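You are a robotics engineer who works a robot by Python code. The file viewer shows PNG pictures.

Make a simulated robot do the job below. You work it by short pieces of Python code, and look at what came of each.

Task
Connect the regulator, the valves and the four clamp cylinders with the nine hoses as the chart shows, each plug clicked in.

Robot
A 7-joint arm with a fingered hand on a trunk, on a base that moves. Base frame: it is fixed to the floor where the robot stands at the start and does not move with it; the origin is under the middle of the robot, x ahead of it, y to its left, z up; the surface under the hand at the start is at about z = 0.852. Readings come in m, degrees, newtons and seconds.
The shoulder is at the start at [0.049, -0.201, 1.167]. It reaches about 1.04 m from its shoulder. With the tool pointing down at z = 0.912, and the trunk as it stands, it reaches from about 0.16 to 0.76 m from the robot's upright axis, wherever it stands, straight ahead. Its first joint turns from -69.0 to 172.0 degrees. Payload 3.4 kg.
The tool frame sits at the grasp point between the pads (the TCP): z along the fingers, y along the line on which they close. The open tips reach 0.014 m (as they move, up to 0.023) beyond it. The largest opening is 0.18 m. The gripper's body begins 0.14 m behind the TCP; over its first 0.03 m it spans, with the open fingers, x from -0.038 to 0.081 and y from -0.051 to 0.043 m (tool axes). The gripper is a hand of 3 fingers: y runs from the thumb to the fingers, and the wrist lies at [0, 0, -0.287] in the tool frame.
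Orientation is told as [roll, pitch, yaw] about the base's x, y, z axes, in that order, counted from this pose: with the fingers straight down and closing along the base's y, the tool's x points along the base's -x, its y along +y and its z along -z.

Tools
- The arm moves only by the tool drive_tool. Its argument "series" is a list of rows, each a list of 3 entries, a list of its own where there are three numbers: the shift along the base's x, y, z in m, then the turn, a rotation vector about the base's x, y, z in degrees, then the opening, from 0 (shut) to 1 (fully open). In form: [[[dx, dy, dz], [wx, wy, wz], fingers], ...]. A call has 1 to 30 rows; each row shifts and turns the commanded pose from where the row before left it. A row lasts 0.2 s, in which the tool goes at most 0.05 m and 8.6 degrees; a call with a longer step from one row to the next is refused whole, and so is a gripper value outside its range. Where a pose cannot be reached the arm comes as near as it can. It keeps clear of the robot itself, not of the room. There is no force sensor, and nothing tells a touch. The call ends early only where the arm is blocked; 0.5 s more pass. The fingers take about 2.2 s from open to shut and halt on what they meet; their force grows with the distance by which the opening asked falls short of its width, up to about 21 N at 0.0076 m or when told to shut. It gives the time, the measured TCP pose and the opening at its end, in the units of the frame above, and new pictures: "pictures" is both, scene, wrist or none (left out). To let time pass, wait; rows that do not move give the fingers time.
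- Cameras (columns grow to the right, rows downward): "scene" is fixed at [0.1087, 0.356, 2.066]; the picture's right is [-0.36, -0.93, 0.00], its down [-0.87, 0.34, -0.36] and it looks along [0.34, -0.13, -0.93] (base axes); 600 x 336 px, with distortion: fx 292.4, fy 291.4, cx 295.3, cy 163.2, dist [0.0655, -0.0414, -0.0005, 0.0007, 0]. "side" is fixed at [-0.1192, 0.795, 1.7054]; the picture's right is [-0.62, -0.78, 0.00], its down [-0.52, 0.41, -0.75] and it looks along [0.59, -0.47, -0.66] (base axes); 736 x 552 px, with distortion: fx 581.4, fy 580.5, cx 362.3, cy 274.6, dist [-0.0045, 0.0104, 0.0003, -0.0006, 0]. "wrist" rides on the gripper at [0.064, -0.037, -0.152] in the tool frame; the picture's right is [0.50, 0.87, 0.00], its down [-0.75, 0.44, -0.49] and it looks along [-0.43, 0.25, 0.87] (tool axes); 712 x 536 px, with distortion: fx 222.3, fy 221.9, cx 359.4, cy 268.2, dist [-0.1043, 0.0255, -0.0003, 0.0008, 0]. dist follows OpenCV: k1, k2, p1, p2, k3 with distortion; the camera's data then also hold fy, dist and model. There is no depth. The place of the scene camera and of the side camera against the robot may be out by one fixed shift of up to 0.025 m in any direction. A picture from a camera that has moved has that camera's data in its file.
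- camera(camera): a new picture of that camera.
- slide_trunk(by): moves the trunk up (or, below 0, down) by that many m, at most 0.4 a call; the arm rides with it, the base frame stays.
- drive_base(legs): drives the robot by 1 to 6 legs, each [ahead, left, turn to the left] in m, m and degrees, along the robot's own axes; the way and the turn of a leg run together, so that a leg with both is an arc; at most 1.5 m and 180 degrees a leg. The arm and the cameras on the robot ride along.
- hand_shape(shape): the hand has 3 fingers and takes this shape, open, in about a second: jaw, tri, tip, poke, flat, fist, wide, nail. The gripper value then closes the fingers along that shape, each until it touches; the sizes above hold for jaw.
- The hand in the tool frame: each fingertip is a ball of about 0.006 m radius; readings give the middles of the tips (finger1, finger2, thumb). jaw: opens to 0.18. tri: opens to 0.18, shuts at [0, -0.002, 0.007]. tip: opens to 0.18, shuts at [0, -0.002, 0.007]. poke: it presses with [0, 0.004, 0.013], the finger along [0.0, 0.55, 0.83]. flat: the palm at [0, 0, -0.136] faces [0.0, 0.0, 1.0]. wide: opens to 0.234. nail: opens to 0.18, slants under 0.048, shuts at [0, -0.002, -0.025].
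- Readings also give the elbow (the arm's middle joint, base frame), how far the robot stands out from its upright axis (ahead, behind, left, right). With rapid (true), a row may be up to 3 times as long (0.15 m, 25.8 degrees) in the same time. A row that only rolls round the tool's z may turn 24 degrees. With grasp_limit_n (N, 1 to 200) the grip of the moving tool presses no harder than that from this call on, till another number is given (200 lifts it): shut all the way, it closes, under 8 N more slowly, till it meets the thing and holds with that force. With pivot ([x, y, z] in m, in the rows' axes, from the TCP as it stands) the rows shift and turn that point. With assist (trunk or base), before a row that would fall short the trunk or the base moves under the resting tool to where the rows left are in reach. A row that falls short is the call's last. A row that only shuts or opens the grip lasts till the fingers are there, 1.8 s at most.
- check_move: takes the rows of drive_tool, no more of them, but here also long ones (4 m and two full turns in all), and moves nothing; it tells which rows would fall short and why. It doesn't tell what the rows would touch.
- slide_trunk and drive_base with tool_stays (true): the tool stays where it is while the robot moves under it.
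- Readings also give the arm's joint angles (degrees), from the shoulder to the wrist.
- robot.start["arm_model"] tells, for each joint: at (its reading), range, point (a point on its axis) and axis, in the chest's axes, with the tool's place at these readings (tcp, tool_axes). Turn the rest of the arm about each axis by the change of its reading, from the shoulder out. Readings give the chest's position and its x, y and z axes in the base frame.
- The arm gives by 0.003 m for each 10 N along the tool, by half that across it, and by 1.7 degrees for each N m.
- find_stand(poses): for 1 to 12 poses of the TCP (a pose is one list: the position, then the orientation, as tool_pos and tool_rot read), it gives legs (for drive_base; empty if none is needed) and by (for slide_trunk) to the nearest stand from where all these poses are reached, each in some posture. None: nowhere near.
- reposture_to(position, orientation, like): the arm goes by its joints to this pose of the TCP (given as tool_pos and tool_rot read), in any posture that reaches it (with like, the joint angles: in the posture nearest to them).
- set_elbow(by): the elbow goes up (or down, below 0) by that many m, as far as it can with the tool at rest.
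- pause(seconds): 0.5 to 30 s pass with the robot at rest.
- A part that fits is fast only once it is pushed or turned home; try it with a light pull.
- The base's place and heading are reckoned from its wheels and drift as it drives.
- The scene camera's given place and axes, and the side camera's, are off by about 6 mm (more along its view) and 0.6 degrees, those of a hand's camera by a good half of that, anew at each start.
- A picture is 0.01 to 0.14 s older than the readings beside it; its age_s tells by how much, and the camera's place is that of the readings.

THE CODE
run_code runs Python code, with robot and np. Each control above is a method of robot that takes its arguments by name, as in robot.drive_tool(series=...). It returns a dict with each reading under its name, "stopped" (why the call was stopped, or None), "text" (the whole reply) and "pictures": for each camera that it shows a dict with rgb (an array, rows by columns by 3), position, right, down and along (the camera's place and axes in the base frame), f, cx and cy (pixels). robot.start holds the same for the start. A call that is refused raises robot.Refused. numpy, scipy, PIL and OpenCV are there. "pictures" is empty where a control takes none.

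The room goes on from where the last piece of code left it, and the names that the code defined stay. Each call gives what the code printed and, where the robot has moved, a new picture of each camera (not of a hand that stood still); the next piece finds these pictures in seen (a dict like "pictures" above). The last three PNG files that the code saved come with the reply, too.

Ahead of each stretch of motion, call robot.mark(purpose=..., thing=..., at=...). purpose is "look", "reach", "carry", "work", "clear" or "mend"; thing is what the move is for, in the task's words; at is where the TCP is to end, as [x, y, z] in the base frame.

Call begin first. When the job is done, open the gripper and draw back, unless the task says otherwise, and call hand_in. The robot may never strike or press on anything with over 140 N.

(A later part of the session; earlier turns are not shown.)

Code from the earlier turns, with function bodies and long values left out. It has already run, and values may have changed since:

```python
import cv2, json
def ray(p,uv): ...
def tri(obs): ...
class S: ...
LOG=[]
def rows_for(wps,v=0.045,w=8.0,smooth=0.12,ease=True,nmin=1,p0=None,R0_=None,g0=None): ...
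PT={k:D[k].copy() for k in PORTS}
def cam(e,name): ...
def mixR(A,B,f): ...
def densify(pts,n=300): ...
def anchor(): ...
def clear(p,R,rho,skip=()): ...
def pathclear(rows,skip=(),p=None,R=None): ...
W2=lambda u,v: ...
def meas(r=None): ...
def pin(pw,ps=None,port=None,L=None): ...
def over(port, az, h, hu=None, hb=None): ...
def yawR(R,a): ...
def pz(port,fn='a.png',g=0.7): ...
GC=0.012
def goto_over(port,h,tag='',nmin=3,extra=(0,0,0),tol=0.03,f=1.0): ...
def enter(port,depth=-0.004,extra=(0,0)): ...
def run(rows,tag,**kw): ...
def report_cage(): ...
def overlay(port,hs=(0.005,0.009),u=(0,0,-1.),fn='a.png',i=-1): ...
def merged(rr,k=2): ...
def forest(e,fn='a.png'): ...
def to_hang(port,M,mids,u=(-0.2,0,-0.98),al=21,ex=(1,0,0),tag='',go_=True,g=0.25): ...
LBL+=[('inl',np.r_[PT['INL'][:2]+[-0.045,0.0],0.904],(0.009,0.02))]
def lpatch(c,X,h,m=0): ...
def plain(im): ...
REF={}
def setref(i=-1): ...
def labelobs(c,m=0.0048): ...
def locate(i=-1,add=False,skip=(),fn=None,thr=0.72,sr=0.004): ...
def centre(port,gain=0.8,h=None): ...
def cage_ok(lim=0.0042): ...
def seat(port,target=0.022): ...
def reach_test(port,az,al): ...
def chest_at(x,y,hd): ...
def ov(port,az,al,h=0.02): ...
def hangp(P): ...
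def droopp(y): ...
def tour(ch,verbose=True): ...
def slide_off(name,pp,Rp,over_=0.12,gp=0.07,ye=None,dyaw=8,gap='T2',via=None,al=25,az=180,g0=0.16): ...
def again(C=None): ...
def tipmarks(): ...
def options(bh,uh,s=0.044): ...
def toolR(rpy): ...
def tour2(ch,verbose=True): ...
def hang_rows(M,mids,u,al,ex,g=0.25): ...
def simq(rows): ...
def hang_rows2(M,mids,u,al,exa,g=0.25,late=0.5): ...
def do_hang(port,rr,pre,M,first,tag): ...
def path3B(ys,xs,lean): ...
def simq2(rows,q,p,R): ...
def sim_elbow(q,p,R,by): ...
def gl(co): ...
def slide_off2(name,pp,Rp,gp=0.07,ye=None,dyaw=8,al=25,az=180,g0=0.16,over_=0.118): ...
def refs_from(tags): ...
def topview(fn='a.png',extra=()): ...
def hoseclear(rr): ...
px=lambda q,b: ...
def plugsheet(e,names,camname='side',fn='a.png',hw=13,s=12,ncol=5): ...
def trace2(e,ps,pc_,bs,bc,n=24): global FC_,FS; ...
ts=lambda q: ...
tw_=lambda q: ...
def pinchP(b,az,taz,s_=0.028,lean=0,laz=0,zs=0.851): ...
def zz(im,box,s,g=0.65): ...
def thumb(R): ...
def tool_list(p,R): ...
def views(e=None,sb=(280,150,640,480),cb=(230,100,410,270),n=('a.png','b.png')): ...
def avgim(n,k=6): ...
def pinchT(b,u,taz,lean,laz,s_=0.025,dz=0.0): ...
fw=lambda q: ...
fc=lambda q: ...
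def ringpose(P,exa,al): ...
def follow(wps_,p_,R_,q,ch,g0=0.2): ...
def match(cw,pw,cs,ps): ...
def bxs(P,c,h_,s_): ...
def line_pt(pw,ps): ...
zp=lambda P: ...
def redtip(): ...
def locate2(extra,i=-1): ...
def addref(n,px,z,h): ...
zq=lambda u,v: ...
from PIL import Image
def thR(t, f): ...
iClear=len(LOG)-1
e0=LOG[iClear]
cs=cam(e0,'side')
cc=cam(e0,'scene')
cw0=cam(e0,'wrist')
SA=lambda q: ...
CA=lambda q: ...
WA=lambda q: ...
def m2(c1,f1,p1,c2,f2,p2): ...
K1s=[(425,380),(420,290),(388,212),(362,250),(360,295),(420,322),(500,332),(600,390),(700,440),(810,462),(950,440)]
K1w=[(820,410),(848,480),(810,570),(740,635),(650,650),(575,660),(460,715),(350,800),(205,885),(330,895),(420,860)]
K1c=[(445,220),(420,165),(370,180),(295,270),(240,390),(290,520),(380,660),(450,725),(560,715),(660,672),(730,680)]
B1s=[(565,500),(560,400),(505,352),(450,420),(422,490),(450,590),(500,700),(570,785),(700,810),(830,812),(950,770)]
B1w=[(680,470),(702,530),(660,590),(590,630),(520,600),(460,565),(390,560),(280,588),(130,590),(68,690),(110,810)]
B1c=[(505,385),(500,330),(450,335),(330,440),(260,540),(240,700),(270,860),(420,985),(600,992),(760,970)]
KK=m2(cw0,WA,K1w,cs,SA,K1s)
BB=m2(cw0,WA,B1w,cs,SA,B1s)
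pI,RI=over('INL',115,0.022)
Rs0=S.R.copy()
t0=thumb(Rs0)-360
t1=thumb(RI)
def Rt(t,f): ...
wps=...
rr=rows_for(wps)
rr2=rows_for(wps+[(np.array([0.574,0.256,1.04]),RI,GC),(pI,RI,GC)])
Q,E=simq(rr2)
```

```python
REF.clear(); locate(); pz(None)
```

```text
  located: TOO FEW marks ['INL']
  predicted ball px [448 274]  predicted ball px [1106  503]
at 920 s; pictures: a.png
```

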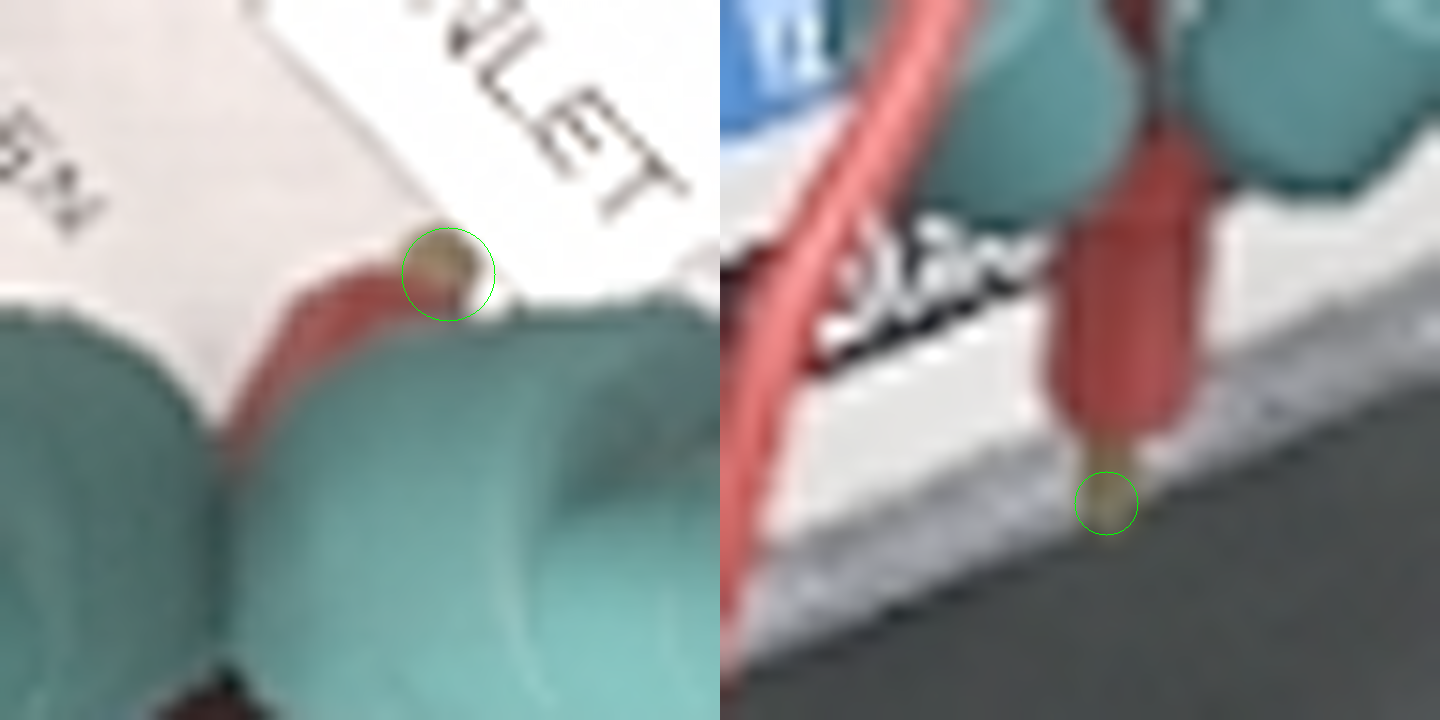

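```python
idx={l['tag']:i for i,l in enumerate(LOG)}
print([(n,X.round(3).tolist(),h) for n,X,h in LBL])
refs_from(['over SUP','just above SUP','over 1B again','over LO again'])
print(list(REF))
LOG[-1].pop('cam',None); LOG[-1].pop('tcp',None); locate()
Image.fromarray(zz(LOG[-1]['pics']['wrist']['rgb'],(280,80,500,300),5,1.2)).save('a.png')
```

```text
[('LCn1', [0.305, 0.353, 0.852], (0.012, 0.018)), ('LCn2', [0.304, 0.32, 0.852], (0.012, 0.018)), ('LCc', [0.334, 0.286, 0.852], (0.008, 0.02)), ('BCn1', [0.3, 0.222, 0.852], (0.012, 0.018)), ('BCn2', [0.299, 0.189, 0.852], (0.012, 0.018)), ('BCc', [0.329, 0.155, 0.852], (0.008, 0.02)), ('FCn1', [0.295, 0.092, 0.852], (0.012, 0.018)), ('FCn2', [0.294, 0.059, 0.852], (0.012, 0.018)), ('FCc', [0.324, 0.025, 0.852], (0.008, 0.02)), ('RCn1', [0.29, -0.038, 0.852], (0.012, 0.018)), ('RCn2', [0.289, -0.071, 0.852], (0.012, 0.018)), ('RCc', [0.319, -0.105, 0.852], (0.008, 0.02)), ('LOo', [0.437, 0.283, 0.852], (0.008, 0.019)), ('BOo', [0.432, 0.153, 0.852], (0.008, 0.019)), ('FOo', [0.426, 0.023, 0.852], (0.008, 0.019)), ('ROo', [0.421, -0.107, 0.852], (0.008, 0.019)), ('1Al', [0.523, 0.178, 0.904], (0.009, 0.009)), ('2Al', [0.52, 0.108, 0.904], (0.009, 0.009)), ('3Al', [0.518, 0.038, 0.904], (0.009, 0.009)), ('4Al', [0.515, -0.032, 0.904], (0.009, 0.009)), ('1Bl', [0.58, 0.176, 0.904], (0.009, 0.009)), ('2Bl', [0.577, 0.106, 0.904], (0.009, 0.009)), ('3Bl', [0.575, 0.036, 0.904], (0.009, 0.009)), ('4Bl', [0.572, -0.034, 0.904], (0.009, 0.009)), ('inl', [0.514, 0.242, 0.904], (0.009, 0.02))]
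  label references ['1Bl']
  label references ['1Bl']
  label references ['3Al', '1Bl', '4Bl', 'inl']
  label references ['LCn1', 'LCc', 'BCn1', '1Al']
['1Bl', '3Al', '4Bl', 'inl', 'LCn1', 'LCc', 'BCn1', '1Al']
  located with INL 1Bl inl res 0.39 tcp-S.p [0.3 0.2 1. ] rot [ 0.03 -0.21 -0.18]
at 920 s; pictures: a.png
```

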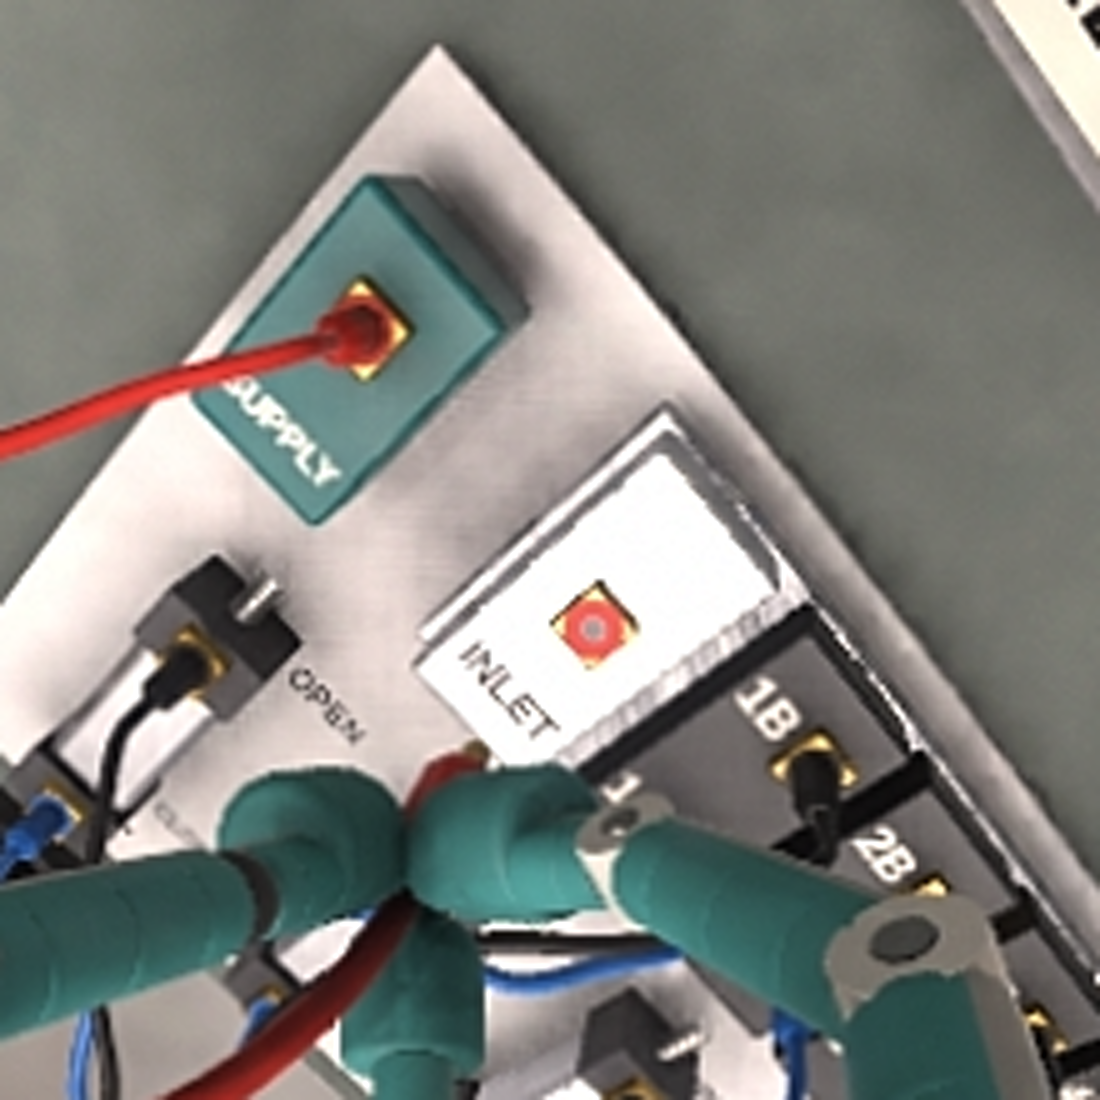

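```python
old=dict(REF); setref(); REF.update({k:v for k,v in old.items() if k not in REF})
c=LOG[-1]['cam']; Z5=lambda x,y:(280+x/5-.5,80+y/5-.5)
addref('plc',Z5(438,62),0.851,(0.012,0.012)); addref('Sl',Z5(300,452),0.912,(0.009,0.012)); addref('sc1',Z5(497,325),0.912,(0.008,0.008)); addref('sc2',Z5(372,185),0.912,(0.008,0.008))
addref('inlp',Z5(668,425),0.866,(0.009,0.009))
print({k:v[0].round(3).tolist() for k,v in REF.items()})
pz(None); pin((439,262),(1108,500))
anchor()
pI,RI=over('INL',113,0.020); print(pI,thumb(RI),RI[:,2])
wps=[(np.array([0.576,0.258,1.05]),RI,GC,0.03),(pI+[0.004,0.004,0.015],RI,GC,0.02),(pI,RI,GC,0.012)]
rr=rows_for(wps)
for r_ in rr: r_[2]=GC
print(len(rr)); pathclear(rr)
```

```text
label references []
{'1Bl': [0.58, 0.176, 0.904], '3Al': [0.518, 0.038, 0.904], '4Bl': [0.572, -0.034, 0.904], 'inl': [0.514, 0.242, 0.904], 'LCn1': [0.305, 0.353, 0.852], 'LCc': [0.334, 0.286, 0.852], 'BCn1': [0.3, 0.222, 0.852], '1Al': [0.523, 0.178, 0.904], 'plc': [0.631, 0.4, 0.851], 'Sl': [0.53, 0.348, 0.912], 'sc1': [0.601, 0.329, 0.912], 'sc2': [0.602, 0.38, 0.912], 'inlp': [0.611, 0.269, 0.866]}
  predicted ball px [448 274]  predicted ball px [1090  495]
  hb [11.1  8.7 54.9] L 49.7 hu [0.238 0.172 0.956] alpha 17.1 res [[0.3, 1.1], [-0.5, 0.3]] axis [ 0.02  -0.008 -1.   ] 
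[0.5612 0.2416 0.9868] 113.0 [-0.2878  0.0596 -0.9558]
8
  least clearance 59.9 mm ('pINL', 0) row 7 of 8
at 920 s; pictures: a.png
```

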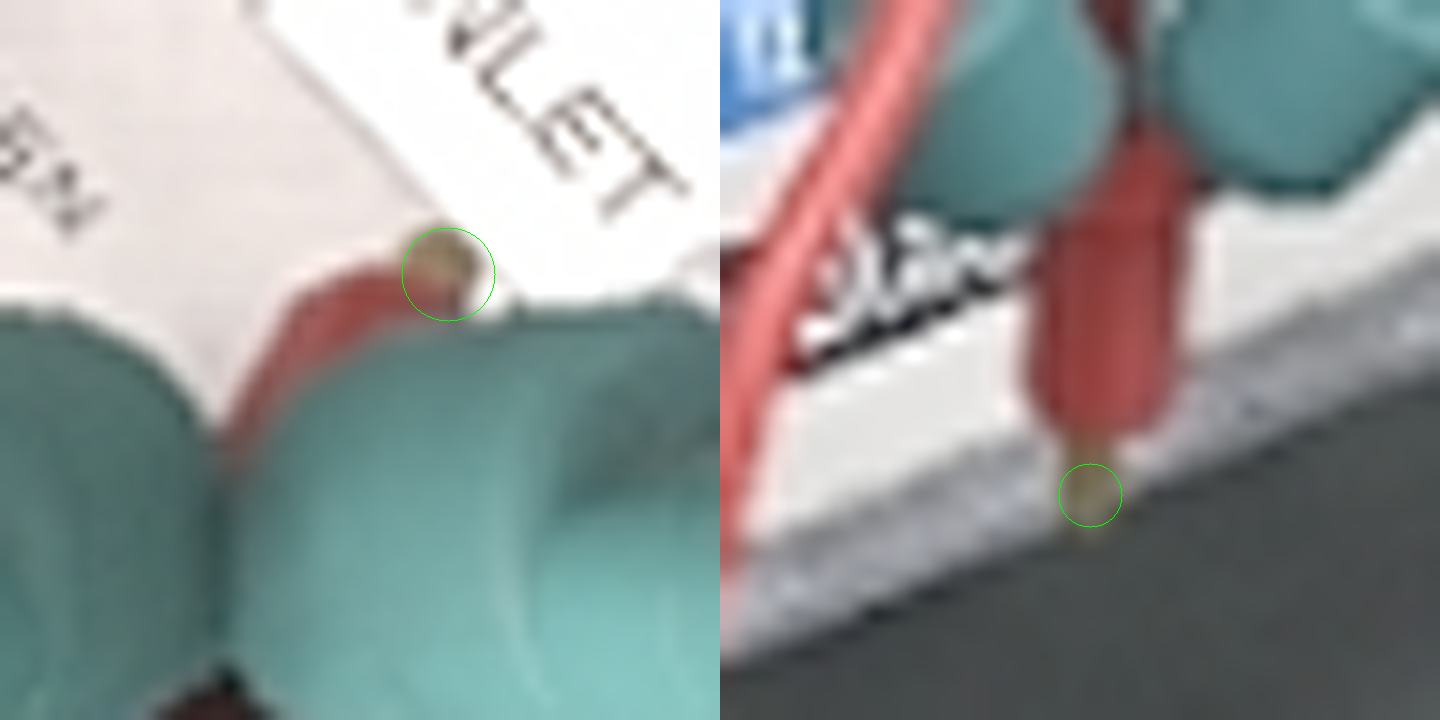

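```python
pin((439,262),(1089,503))
pI,RI=over('INL',113,0.020); print(pI,thumb(RI),RI[:,2])
wps=[(np.array([0.576,0.258,1.05]),RI,GC,0.03),(pI+[0.004,0.004,0.015],RI,GC,0.02),(pI,RI,GC,0.012)]
rr=rows_for(wps)
for r_ in rr: r_[2]=GC
robot.mark(purpose='carry',thing='red hose plug to INLET',at=pI.tolist())
run(rr,'over INL'); report_cage(); locate(); pz('INL')
views(sb=(260,130,520,400),cb=(220,90,360,240),n=('b.png','c.png'))
```

```text
hb [11.3  8.6 54.4] L 49.2 hu [0.243 0.172 0.955] alpha 17.3 res [[0.1, 0.2], [-0.1, 0.1]] axis [ 0.025 -0.006 -1.   ] 
[0.5612 0.2416 0.9863] 113.0 [-0.292   0.0568 -0.9547]
  least clearance 59.4 mm ('pINL', 0) row 7 of 8
t 922.5 stop None pos [0.5586 0.241  0.9852] err [-2.6 -0.6 -1.1] rot [ 0.6 -0.2 -0. ] w 0.0000 q [78, 36, -82, 60, -88, 98, -83] tips [[5.9, 2.9, 6.4], [-9.1, 4.7, 7.9], [-1.0, -6.9, 7.8]]
  tips [[5.9, 2.9, 6.4], [-9.1, 4.7, 7.9], [-1.0, -6.9, 7.8]] circ [-1.9  1.1] 8.0
  located with Sl inlp res 0.17 tcp-S.p [-0.2 -2.   0.6] rot [ 0.42 -0.16 -0.03]
  predicted ball px [454 262]  predicted ball px [1086  482]
at 923 s; pictures: scene, wrist, side, a.png, b.png, c.png
```

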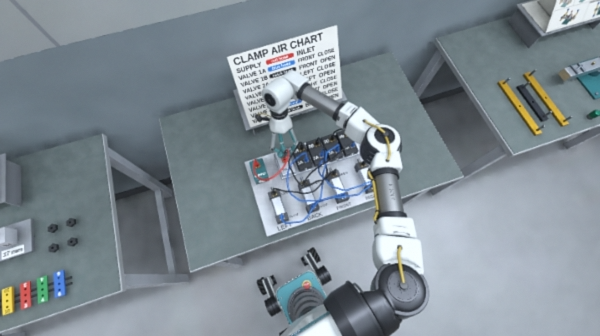

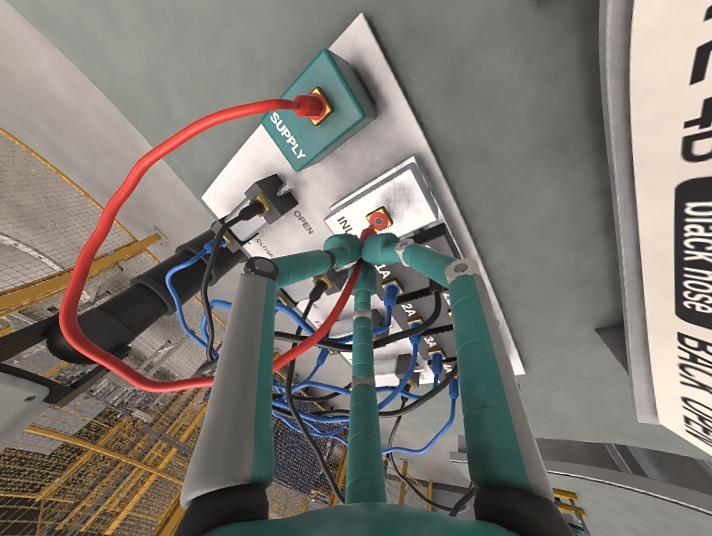

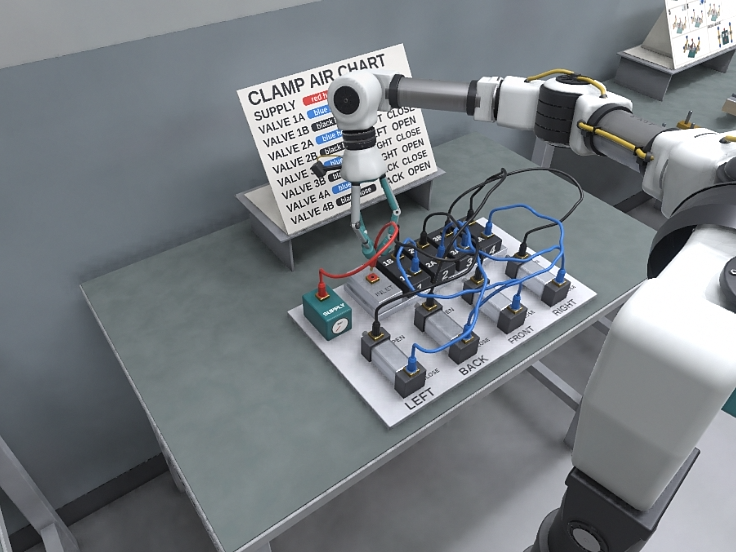

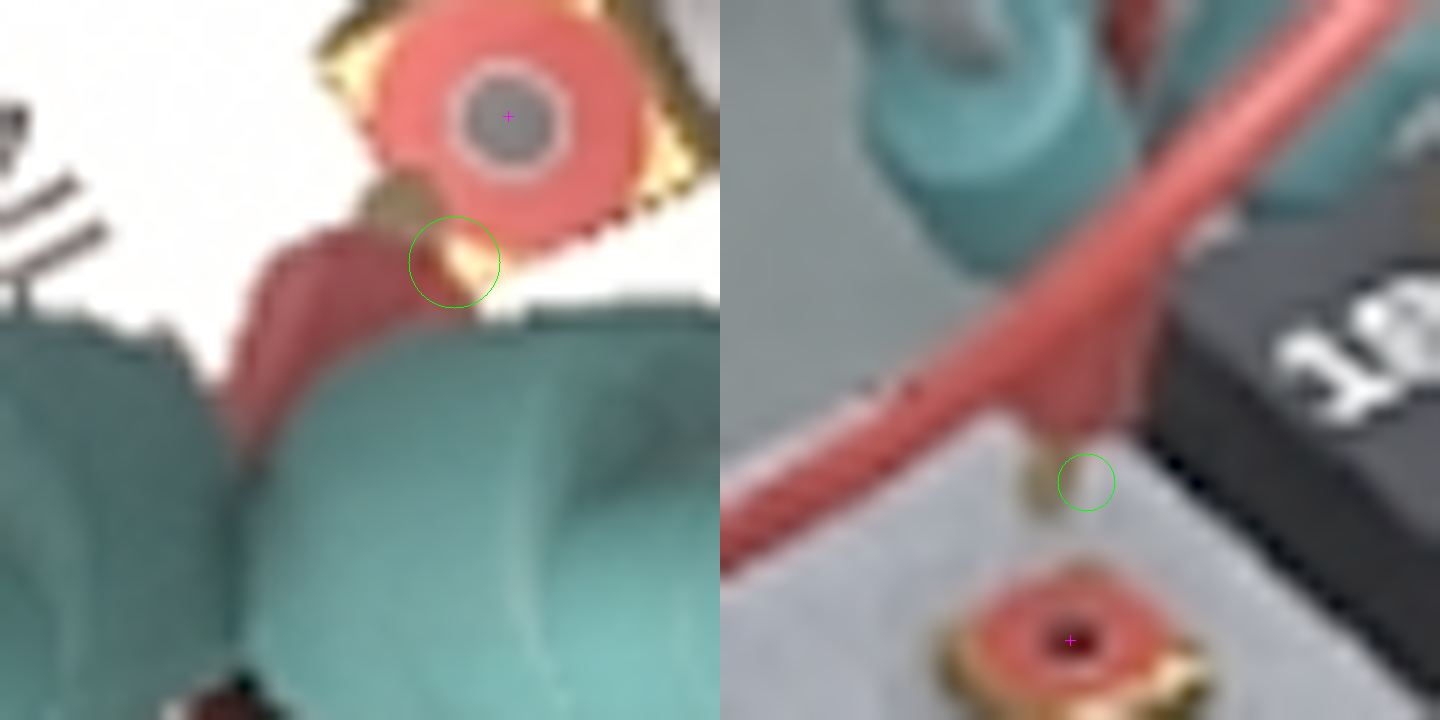

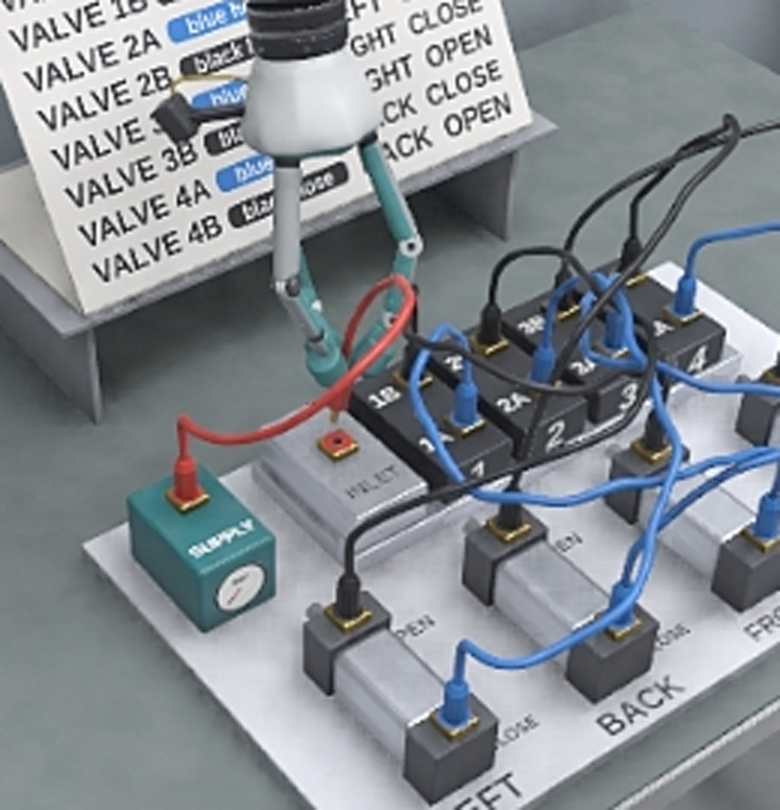

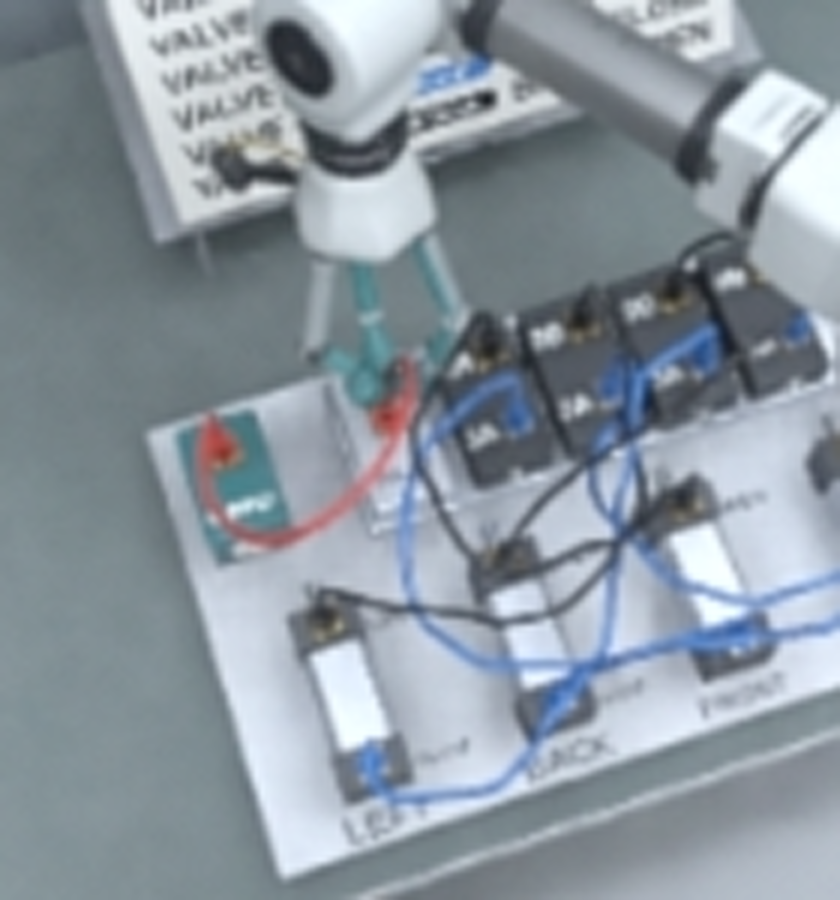

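```python
px=np.array(W2(511,121)); locate2({'INL':(px,PT['INL'])})
c=LOG[-1]['cam']
old=dict(REF)
for k in ('plc','Sl','sc1','sc2','inlp'):
    X,h,_=old[k]; REF[k]=(X,h,cv2.cvtColor(lpatch(c,X,h),cv2.COLOR_RGB2GRAY).astype(np.float32))
X=np.array([0.437,0.283,0.852]); h=(0.008,0.019); REF['LOo']=(X,h,cv2.cvtColor(lpatch(c,X,h),cv2.COLOR_RGB2GRAY).astype(np.float32))
bx=S.bx
pin((403,208),(1050,492),port='INL'); pz('INL'); print(bx,S.bx)
```

```text
located2 ['INL', '1Al', 'Sl', 'inlp'] [[0.05, -0.08], [-1.22, -0.11], [-0.09, 0.03], [0.52, 0.18]] shift [ 0.8 -1.6 -0. ] tcp-S.p [-0.6 -1.8 -0.2]
  hb [13.1  3.5 52.7] L 47.5 hu [0.291 0.071 0.954] alpha 17.4 res [[0.0, 0.3], [-0.1, 0.1]] axis [ 0.007  0.119 -0.993] ball-port [-0.3  3.9 21.9]
  predicted ball px [433 238]  predicted ball px [1085  495]
[(345, 213, 15), (355, 245, 20)] [(343, 211, 15), (353, 245, 20)]
at 923 s; pictures: a.png
```

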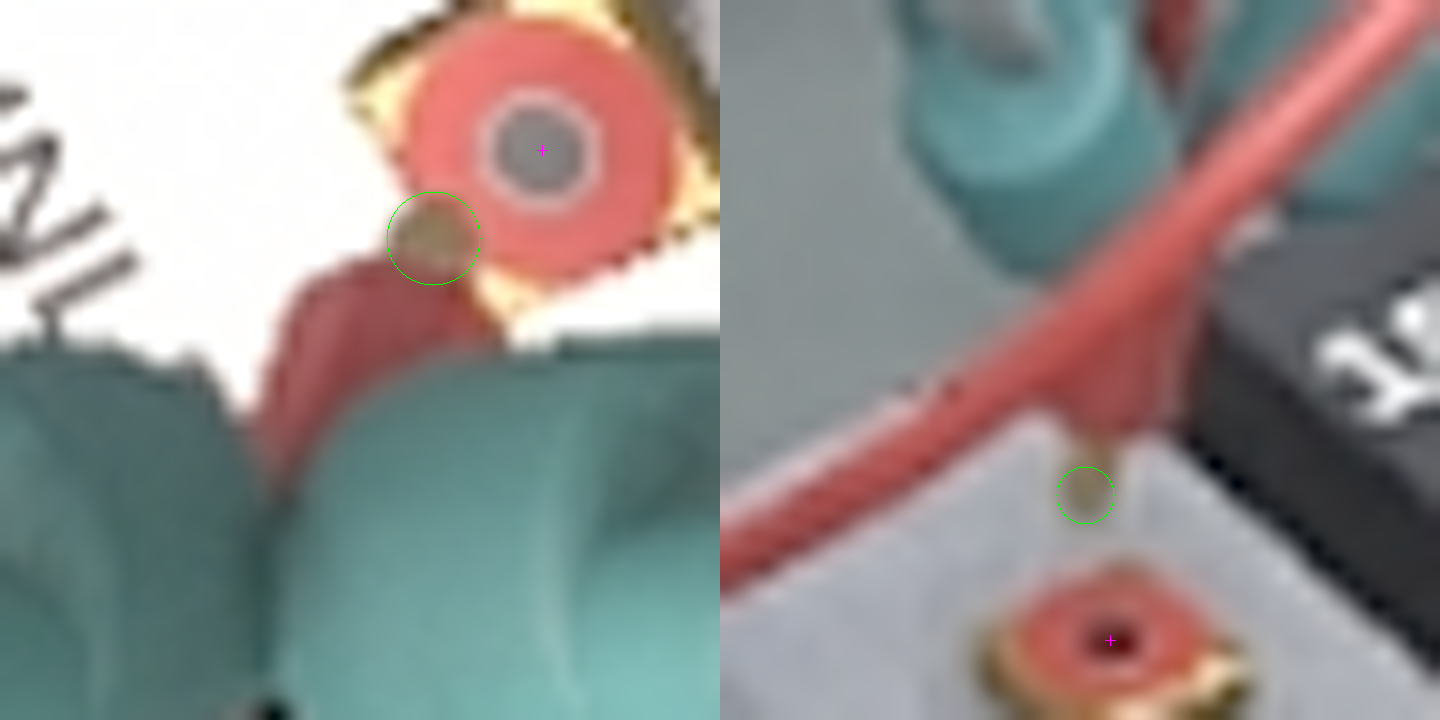

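```python
REF.pop('1Al',None)
goto_over('INL',0.0055,f=0.8)
```

```text
t 923.8 stop None pos [0.5605 0.2451 0.9681] err [-0.7  4.  -1.9] rot [-0.2  0.1  0. ] w 0.0000 q [78, 32, -84, 58, -91, 99, -81] tips [[5.9, 2.9, 6.4], [-9.1, 4.7, 7.9], [-1.0, -6.9, 7.8]]
  located with Sl sc1 sc2 inlp LOo res 0.85 tcp-S.p [-1.   0.1 -2.4] rot [-0.45  0.07 -0.09]
  ball-port [-1.  -0.4  3.1] axis [ 0.     0.016 -1.   ]
  predicted ball px [433 238]  predicted ball px [1080  480]
at 924 s; pictures: scene, wrist, side, a.png
```

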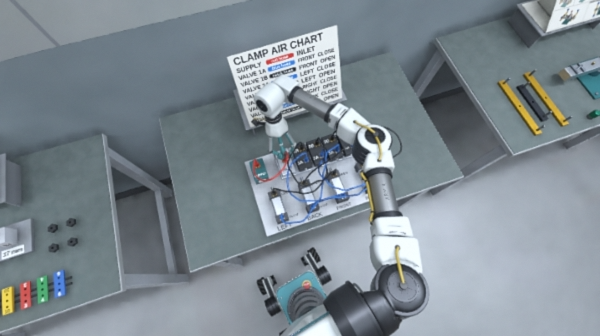

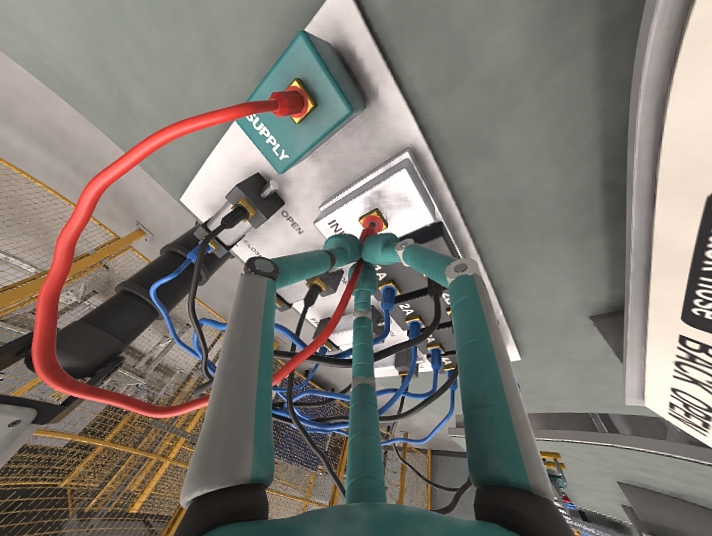

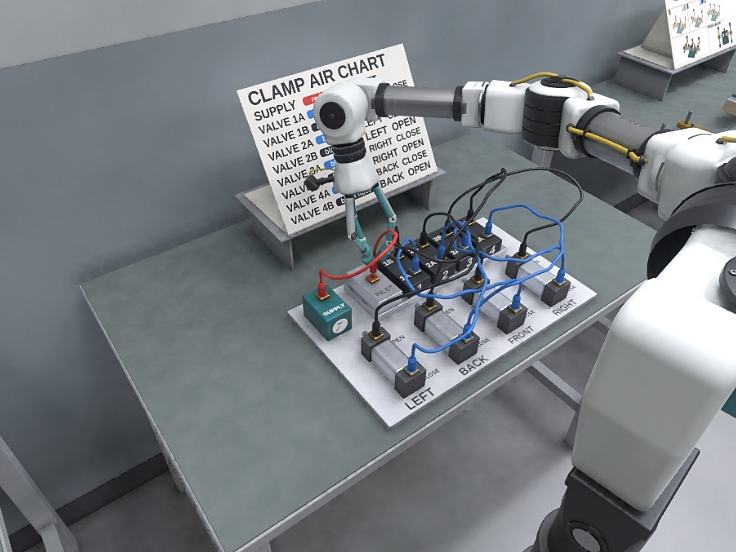

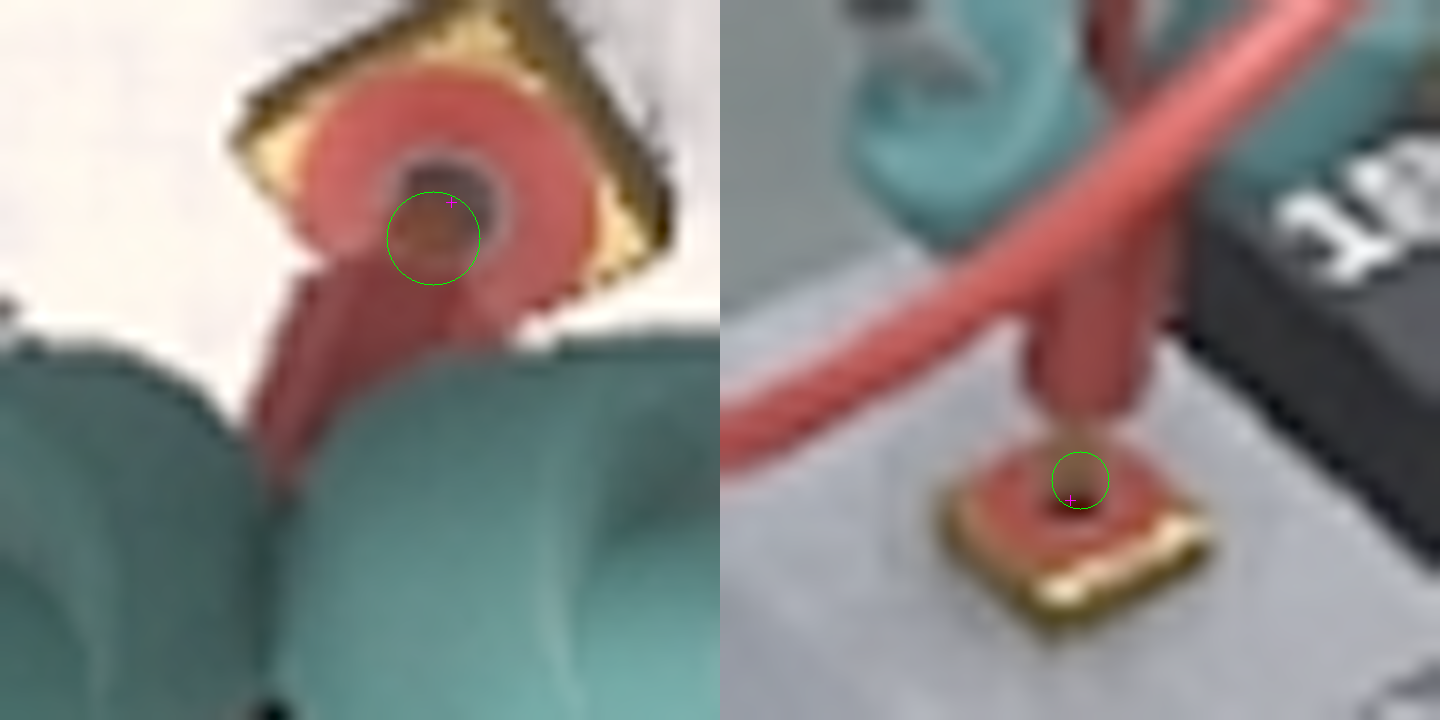

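```python
px=np.array(W2(446,205)); locate2({'INL':(px,PT['INL'])})
pin((432,232),(1077,476),port='INL')
robot.mark(purpose='work',thing='red hose plug into INLET',at=(PT['INL']+[0,0,0.04]).tolist())
enter('INL',depth=-0.007)
overlay('INL')
```

```text
located2 ['INL', 'Sl', 'sc1', 'sc2', 'inlp', 'LOo'] [[0.19, -0.02], [-0.95, -0.19], [0.08, 0.63], [0.18, 0.1], [0.03, -0.64], [-0.5, -0.03]] shift [ 0.2 -1.7 -1.7] tcp-S.p [-0.8  0.  -2.6]
  hb [13.6  3.1 52.2] L 47.1 hu [0.303 0.064 0.951] alpha 18.0 res [[0.1, 0.3], [-0.1, 0.1]] axis [ 0.008  0.028 -1.   ] ball-port [-0.5  0.1  3.3]
  located with 3Al Sl sc1 sc2 inlp LOo res 0.71 tcp-S.p [1.9 0.3 3.9] rot [ 0.1  -0.12  0.1 ]
  entered: ball-port [ 2.   0.4 -3.1] give 3.9
  predicted ball px [432 247]  predicted ball px [1094  473]
at 925 s; pictures: scene, wrist, side, b.png, a.png
```

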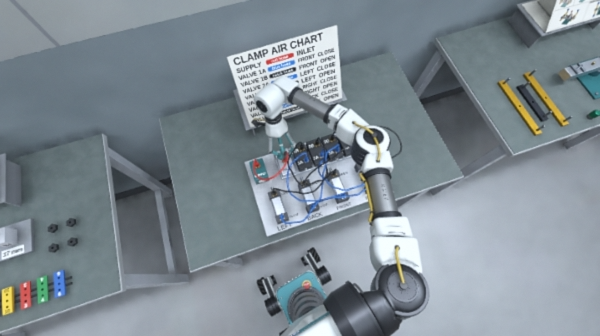

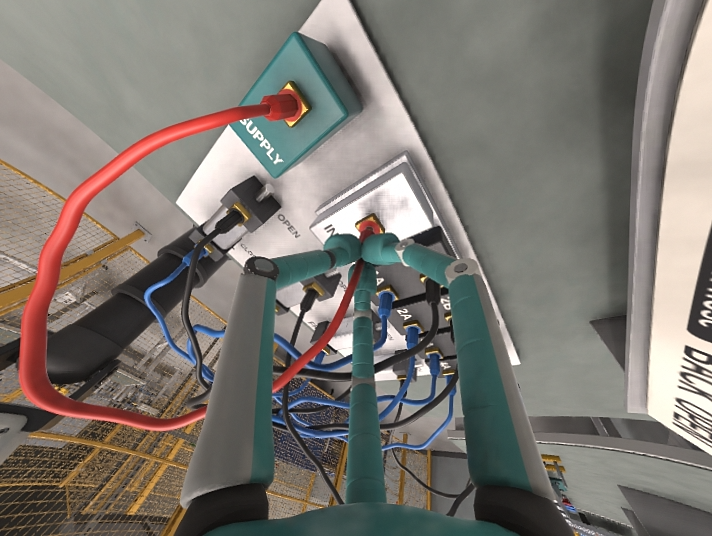

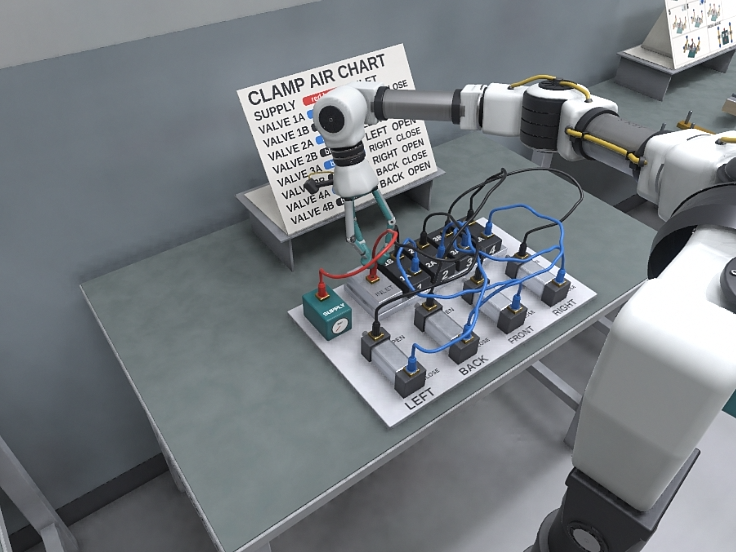

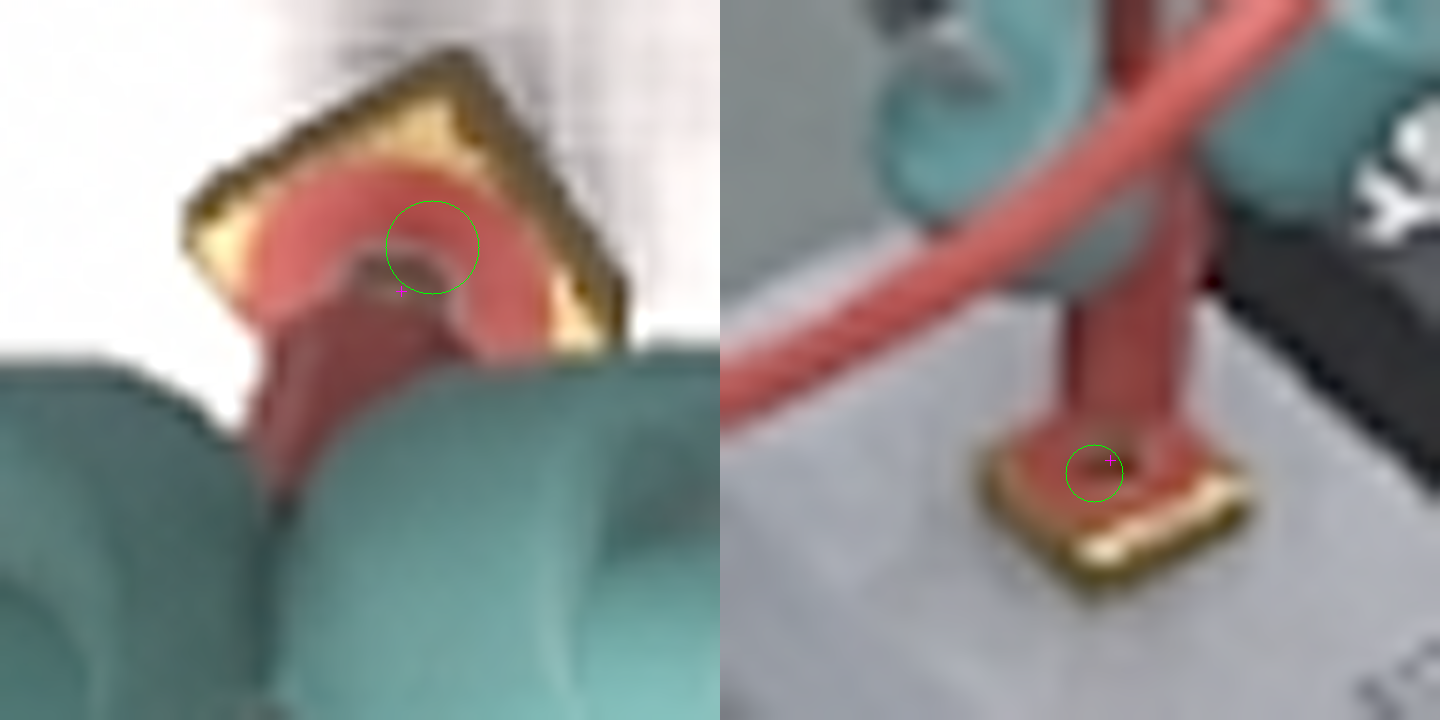

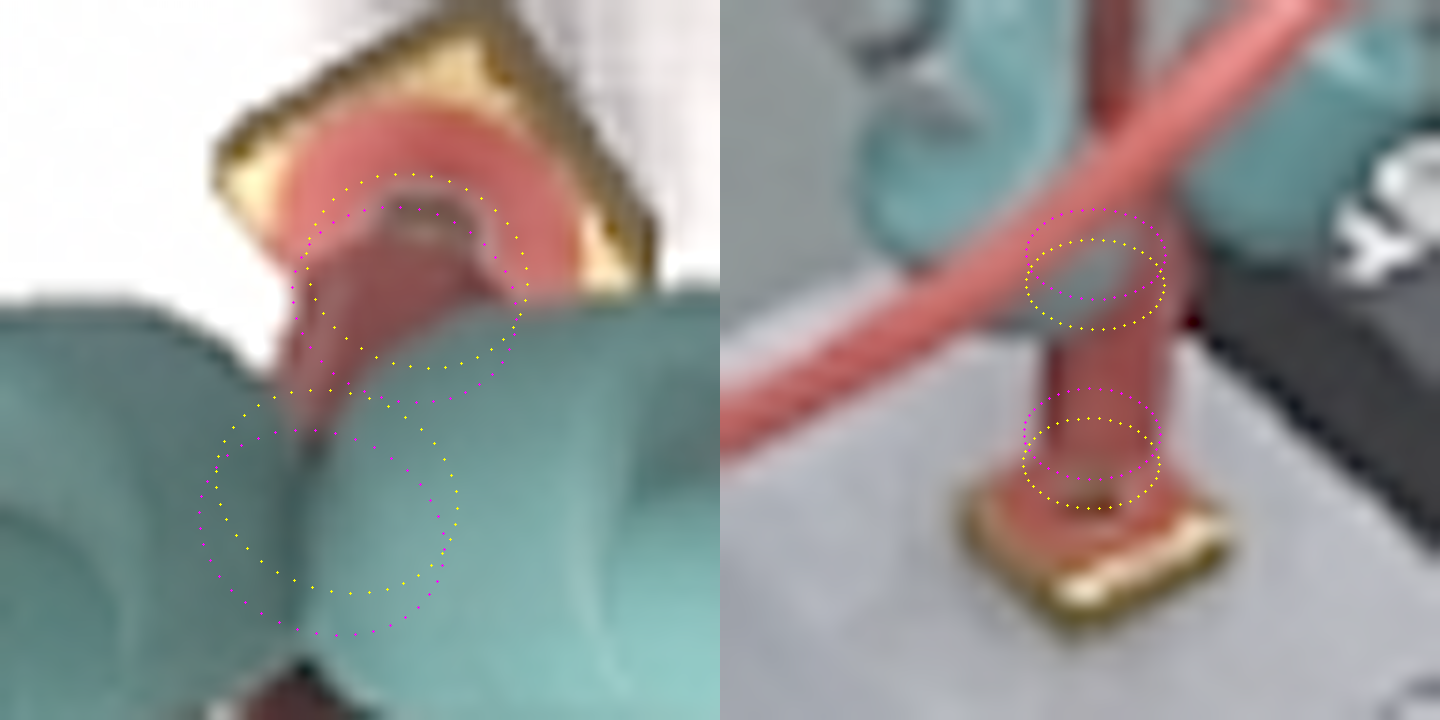

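```python
report_cage(); print(meas()[0]-S.p, LOG[-1]['tcp'][0]-S.p, LOG[-1]['tcp'][0]-LOG[-2]['tcp'][0], np.array(LOG[-1]['r']['tool_pos'])-np.array(LOG[-2]['r']['tool_pos']))
Image.fromarray(zz(avgim('side',8),(358,255,388,290),24,0.7)).save('a.png')
```

```text
  tips [[5.9, 2.9, 6.4], [-9.1, 4.7, 7.9], [-1.0, -6.9, 7.8]] circ [-1.9  1.1] 8.0
[0.001  0.0022 0.0046] [0.0011 0.0013 0.0043] [ 0.0016  0.0012 -0.0059] [ 0.0014 -0.002  -0.0064]
at 925 s; pictures: a.png
```

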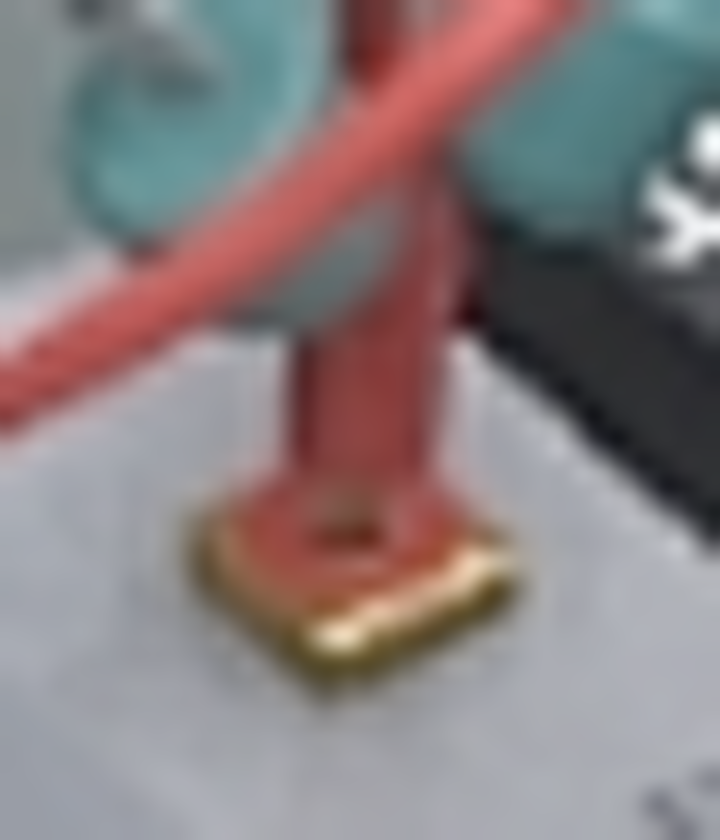

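```python
seat('INL')
```

```text
located with plc Sl res 0.14 tcp-S.p [1.3 0.1 1.7] rot [ 0.41 -0.05  0.38]
  hose [ 0.5 -0.8 42.9] tips [ 1.8  0.9 43.3] give 1.7 [[5.9, 2.9, 6.4], [-9.1, 4.7, 7.9], [-1.0, -6.9, 7.8]] circ [-1.9  1.1] 8.0
  located with 1Bl plc Sl res 0.28 tcp-S.p [1.2 1.6 6.1] rot [ 0.5  -0.11  0.35]
  hose [-0.   1.6 39.3] tips [ 1.3  3.3 39.6] give 6.1 [[5.9, 2.9, 6.4], [-9.1, 4.7, 7.9], [-1.0, -6.9, 7.8]] circ [-1.9  1.1] 8.0
  located with 1Bl plc Sl res 0.24 tcp-S.p [ 2.4  2.6 11.5] rot [ 0.41 -0.12  0.31]
  hose [ 1.5 -0.9 33.4] tips [ 2.4  3.1 33.5] give 11.5 [[5.9, 2.9, 6.4], [-10.1, 6.8, 8.3], [-0.4, -4.9, 6.7]] circ [-2.5  3.2] 8.4
at 929 s; pictures: scene, wrist, side, a.png, b.png
```

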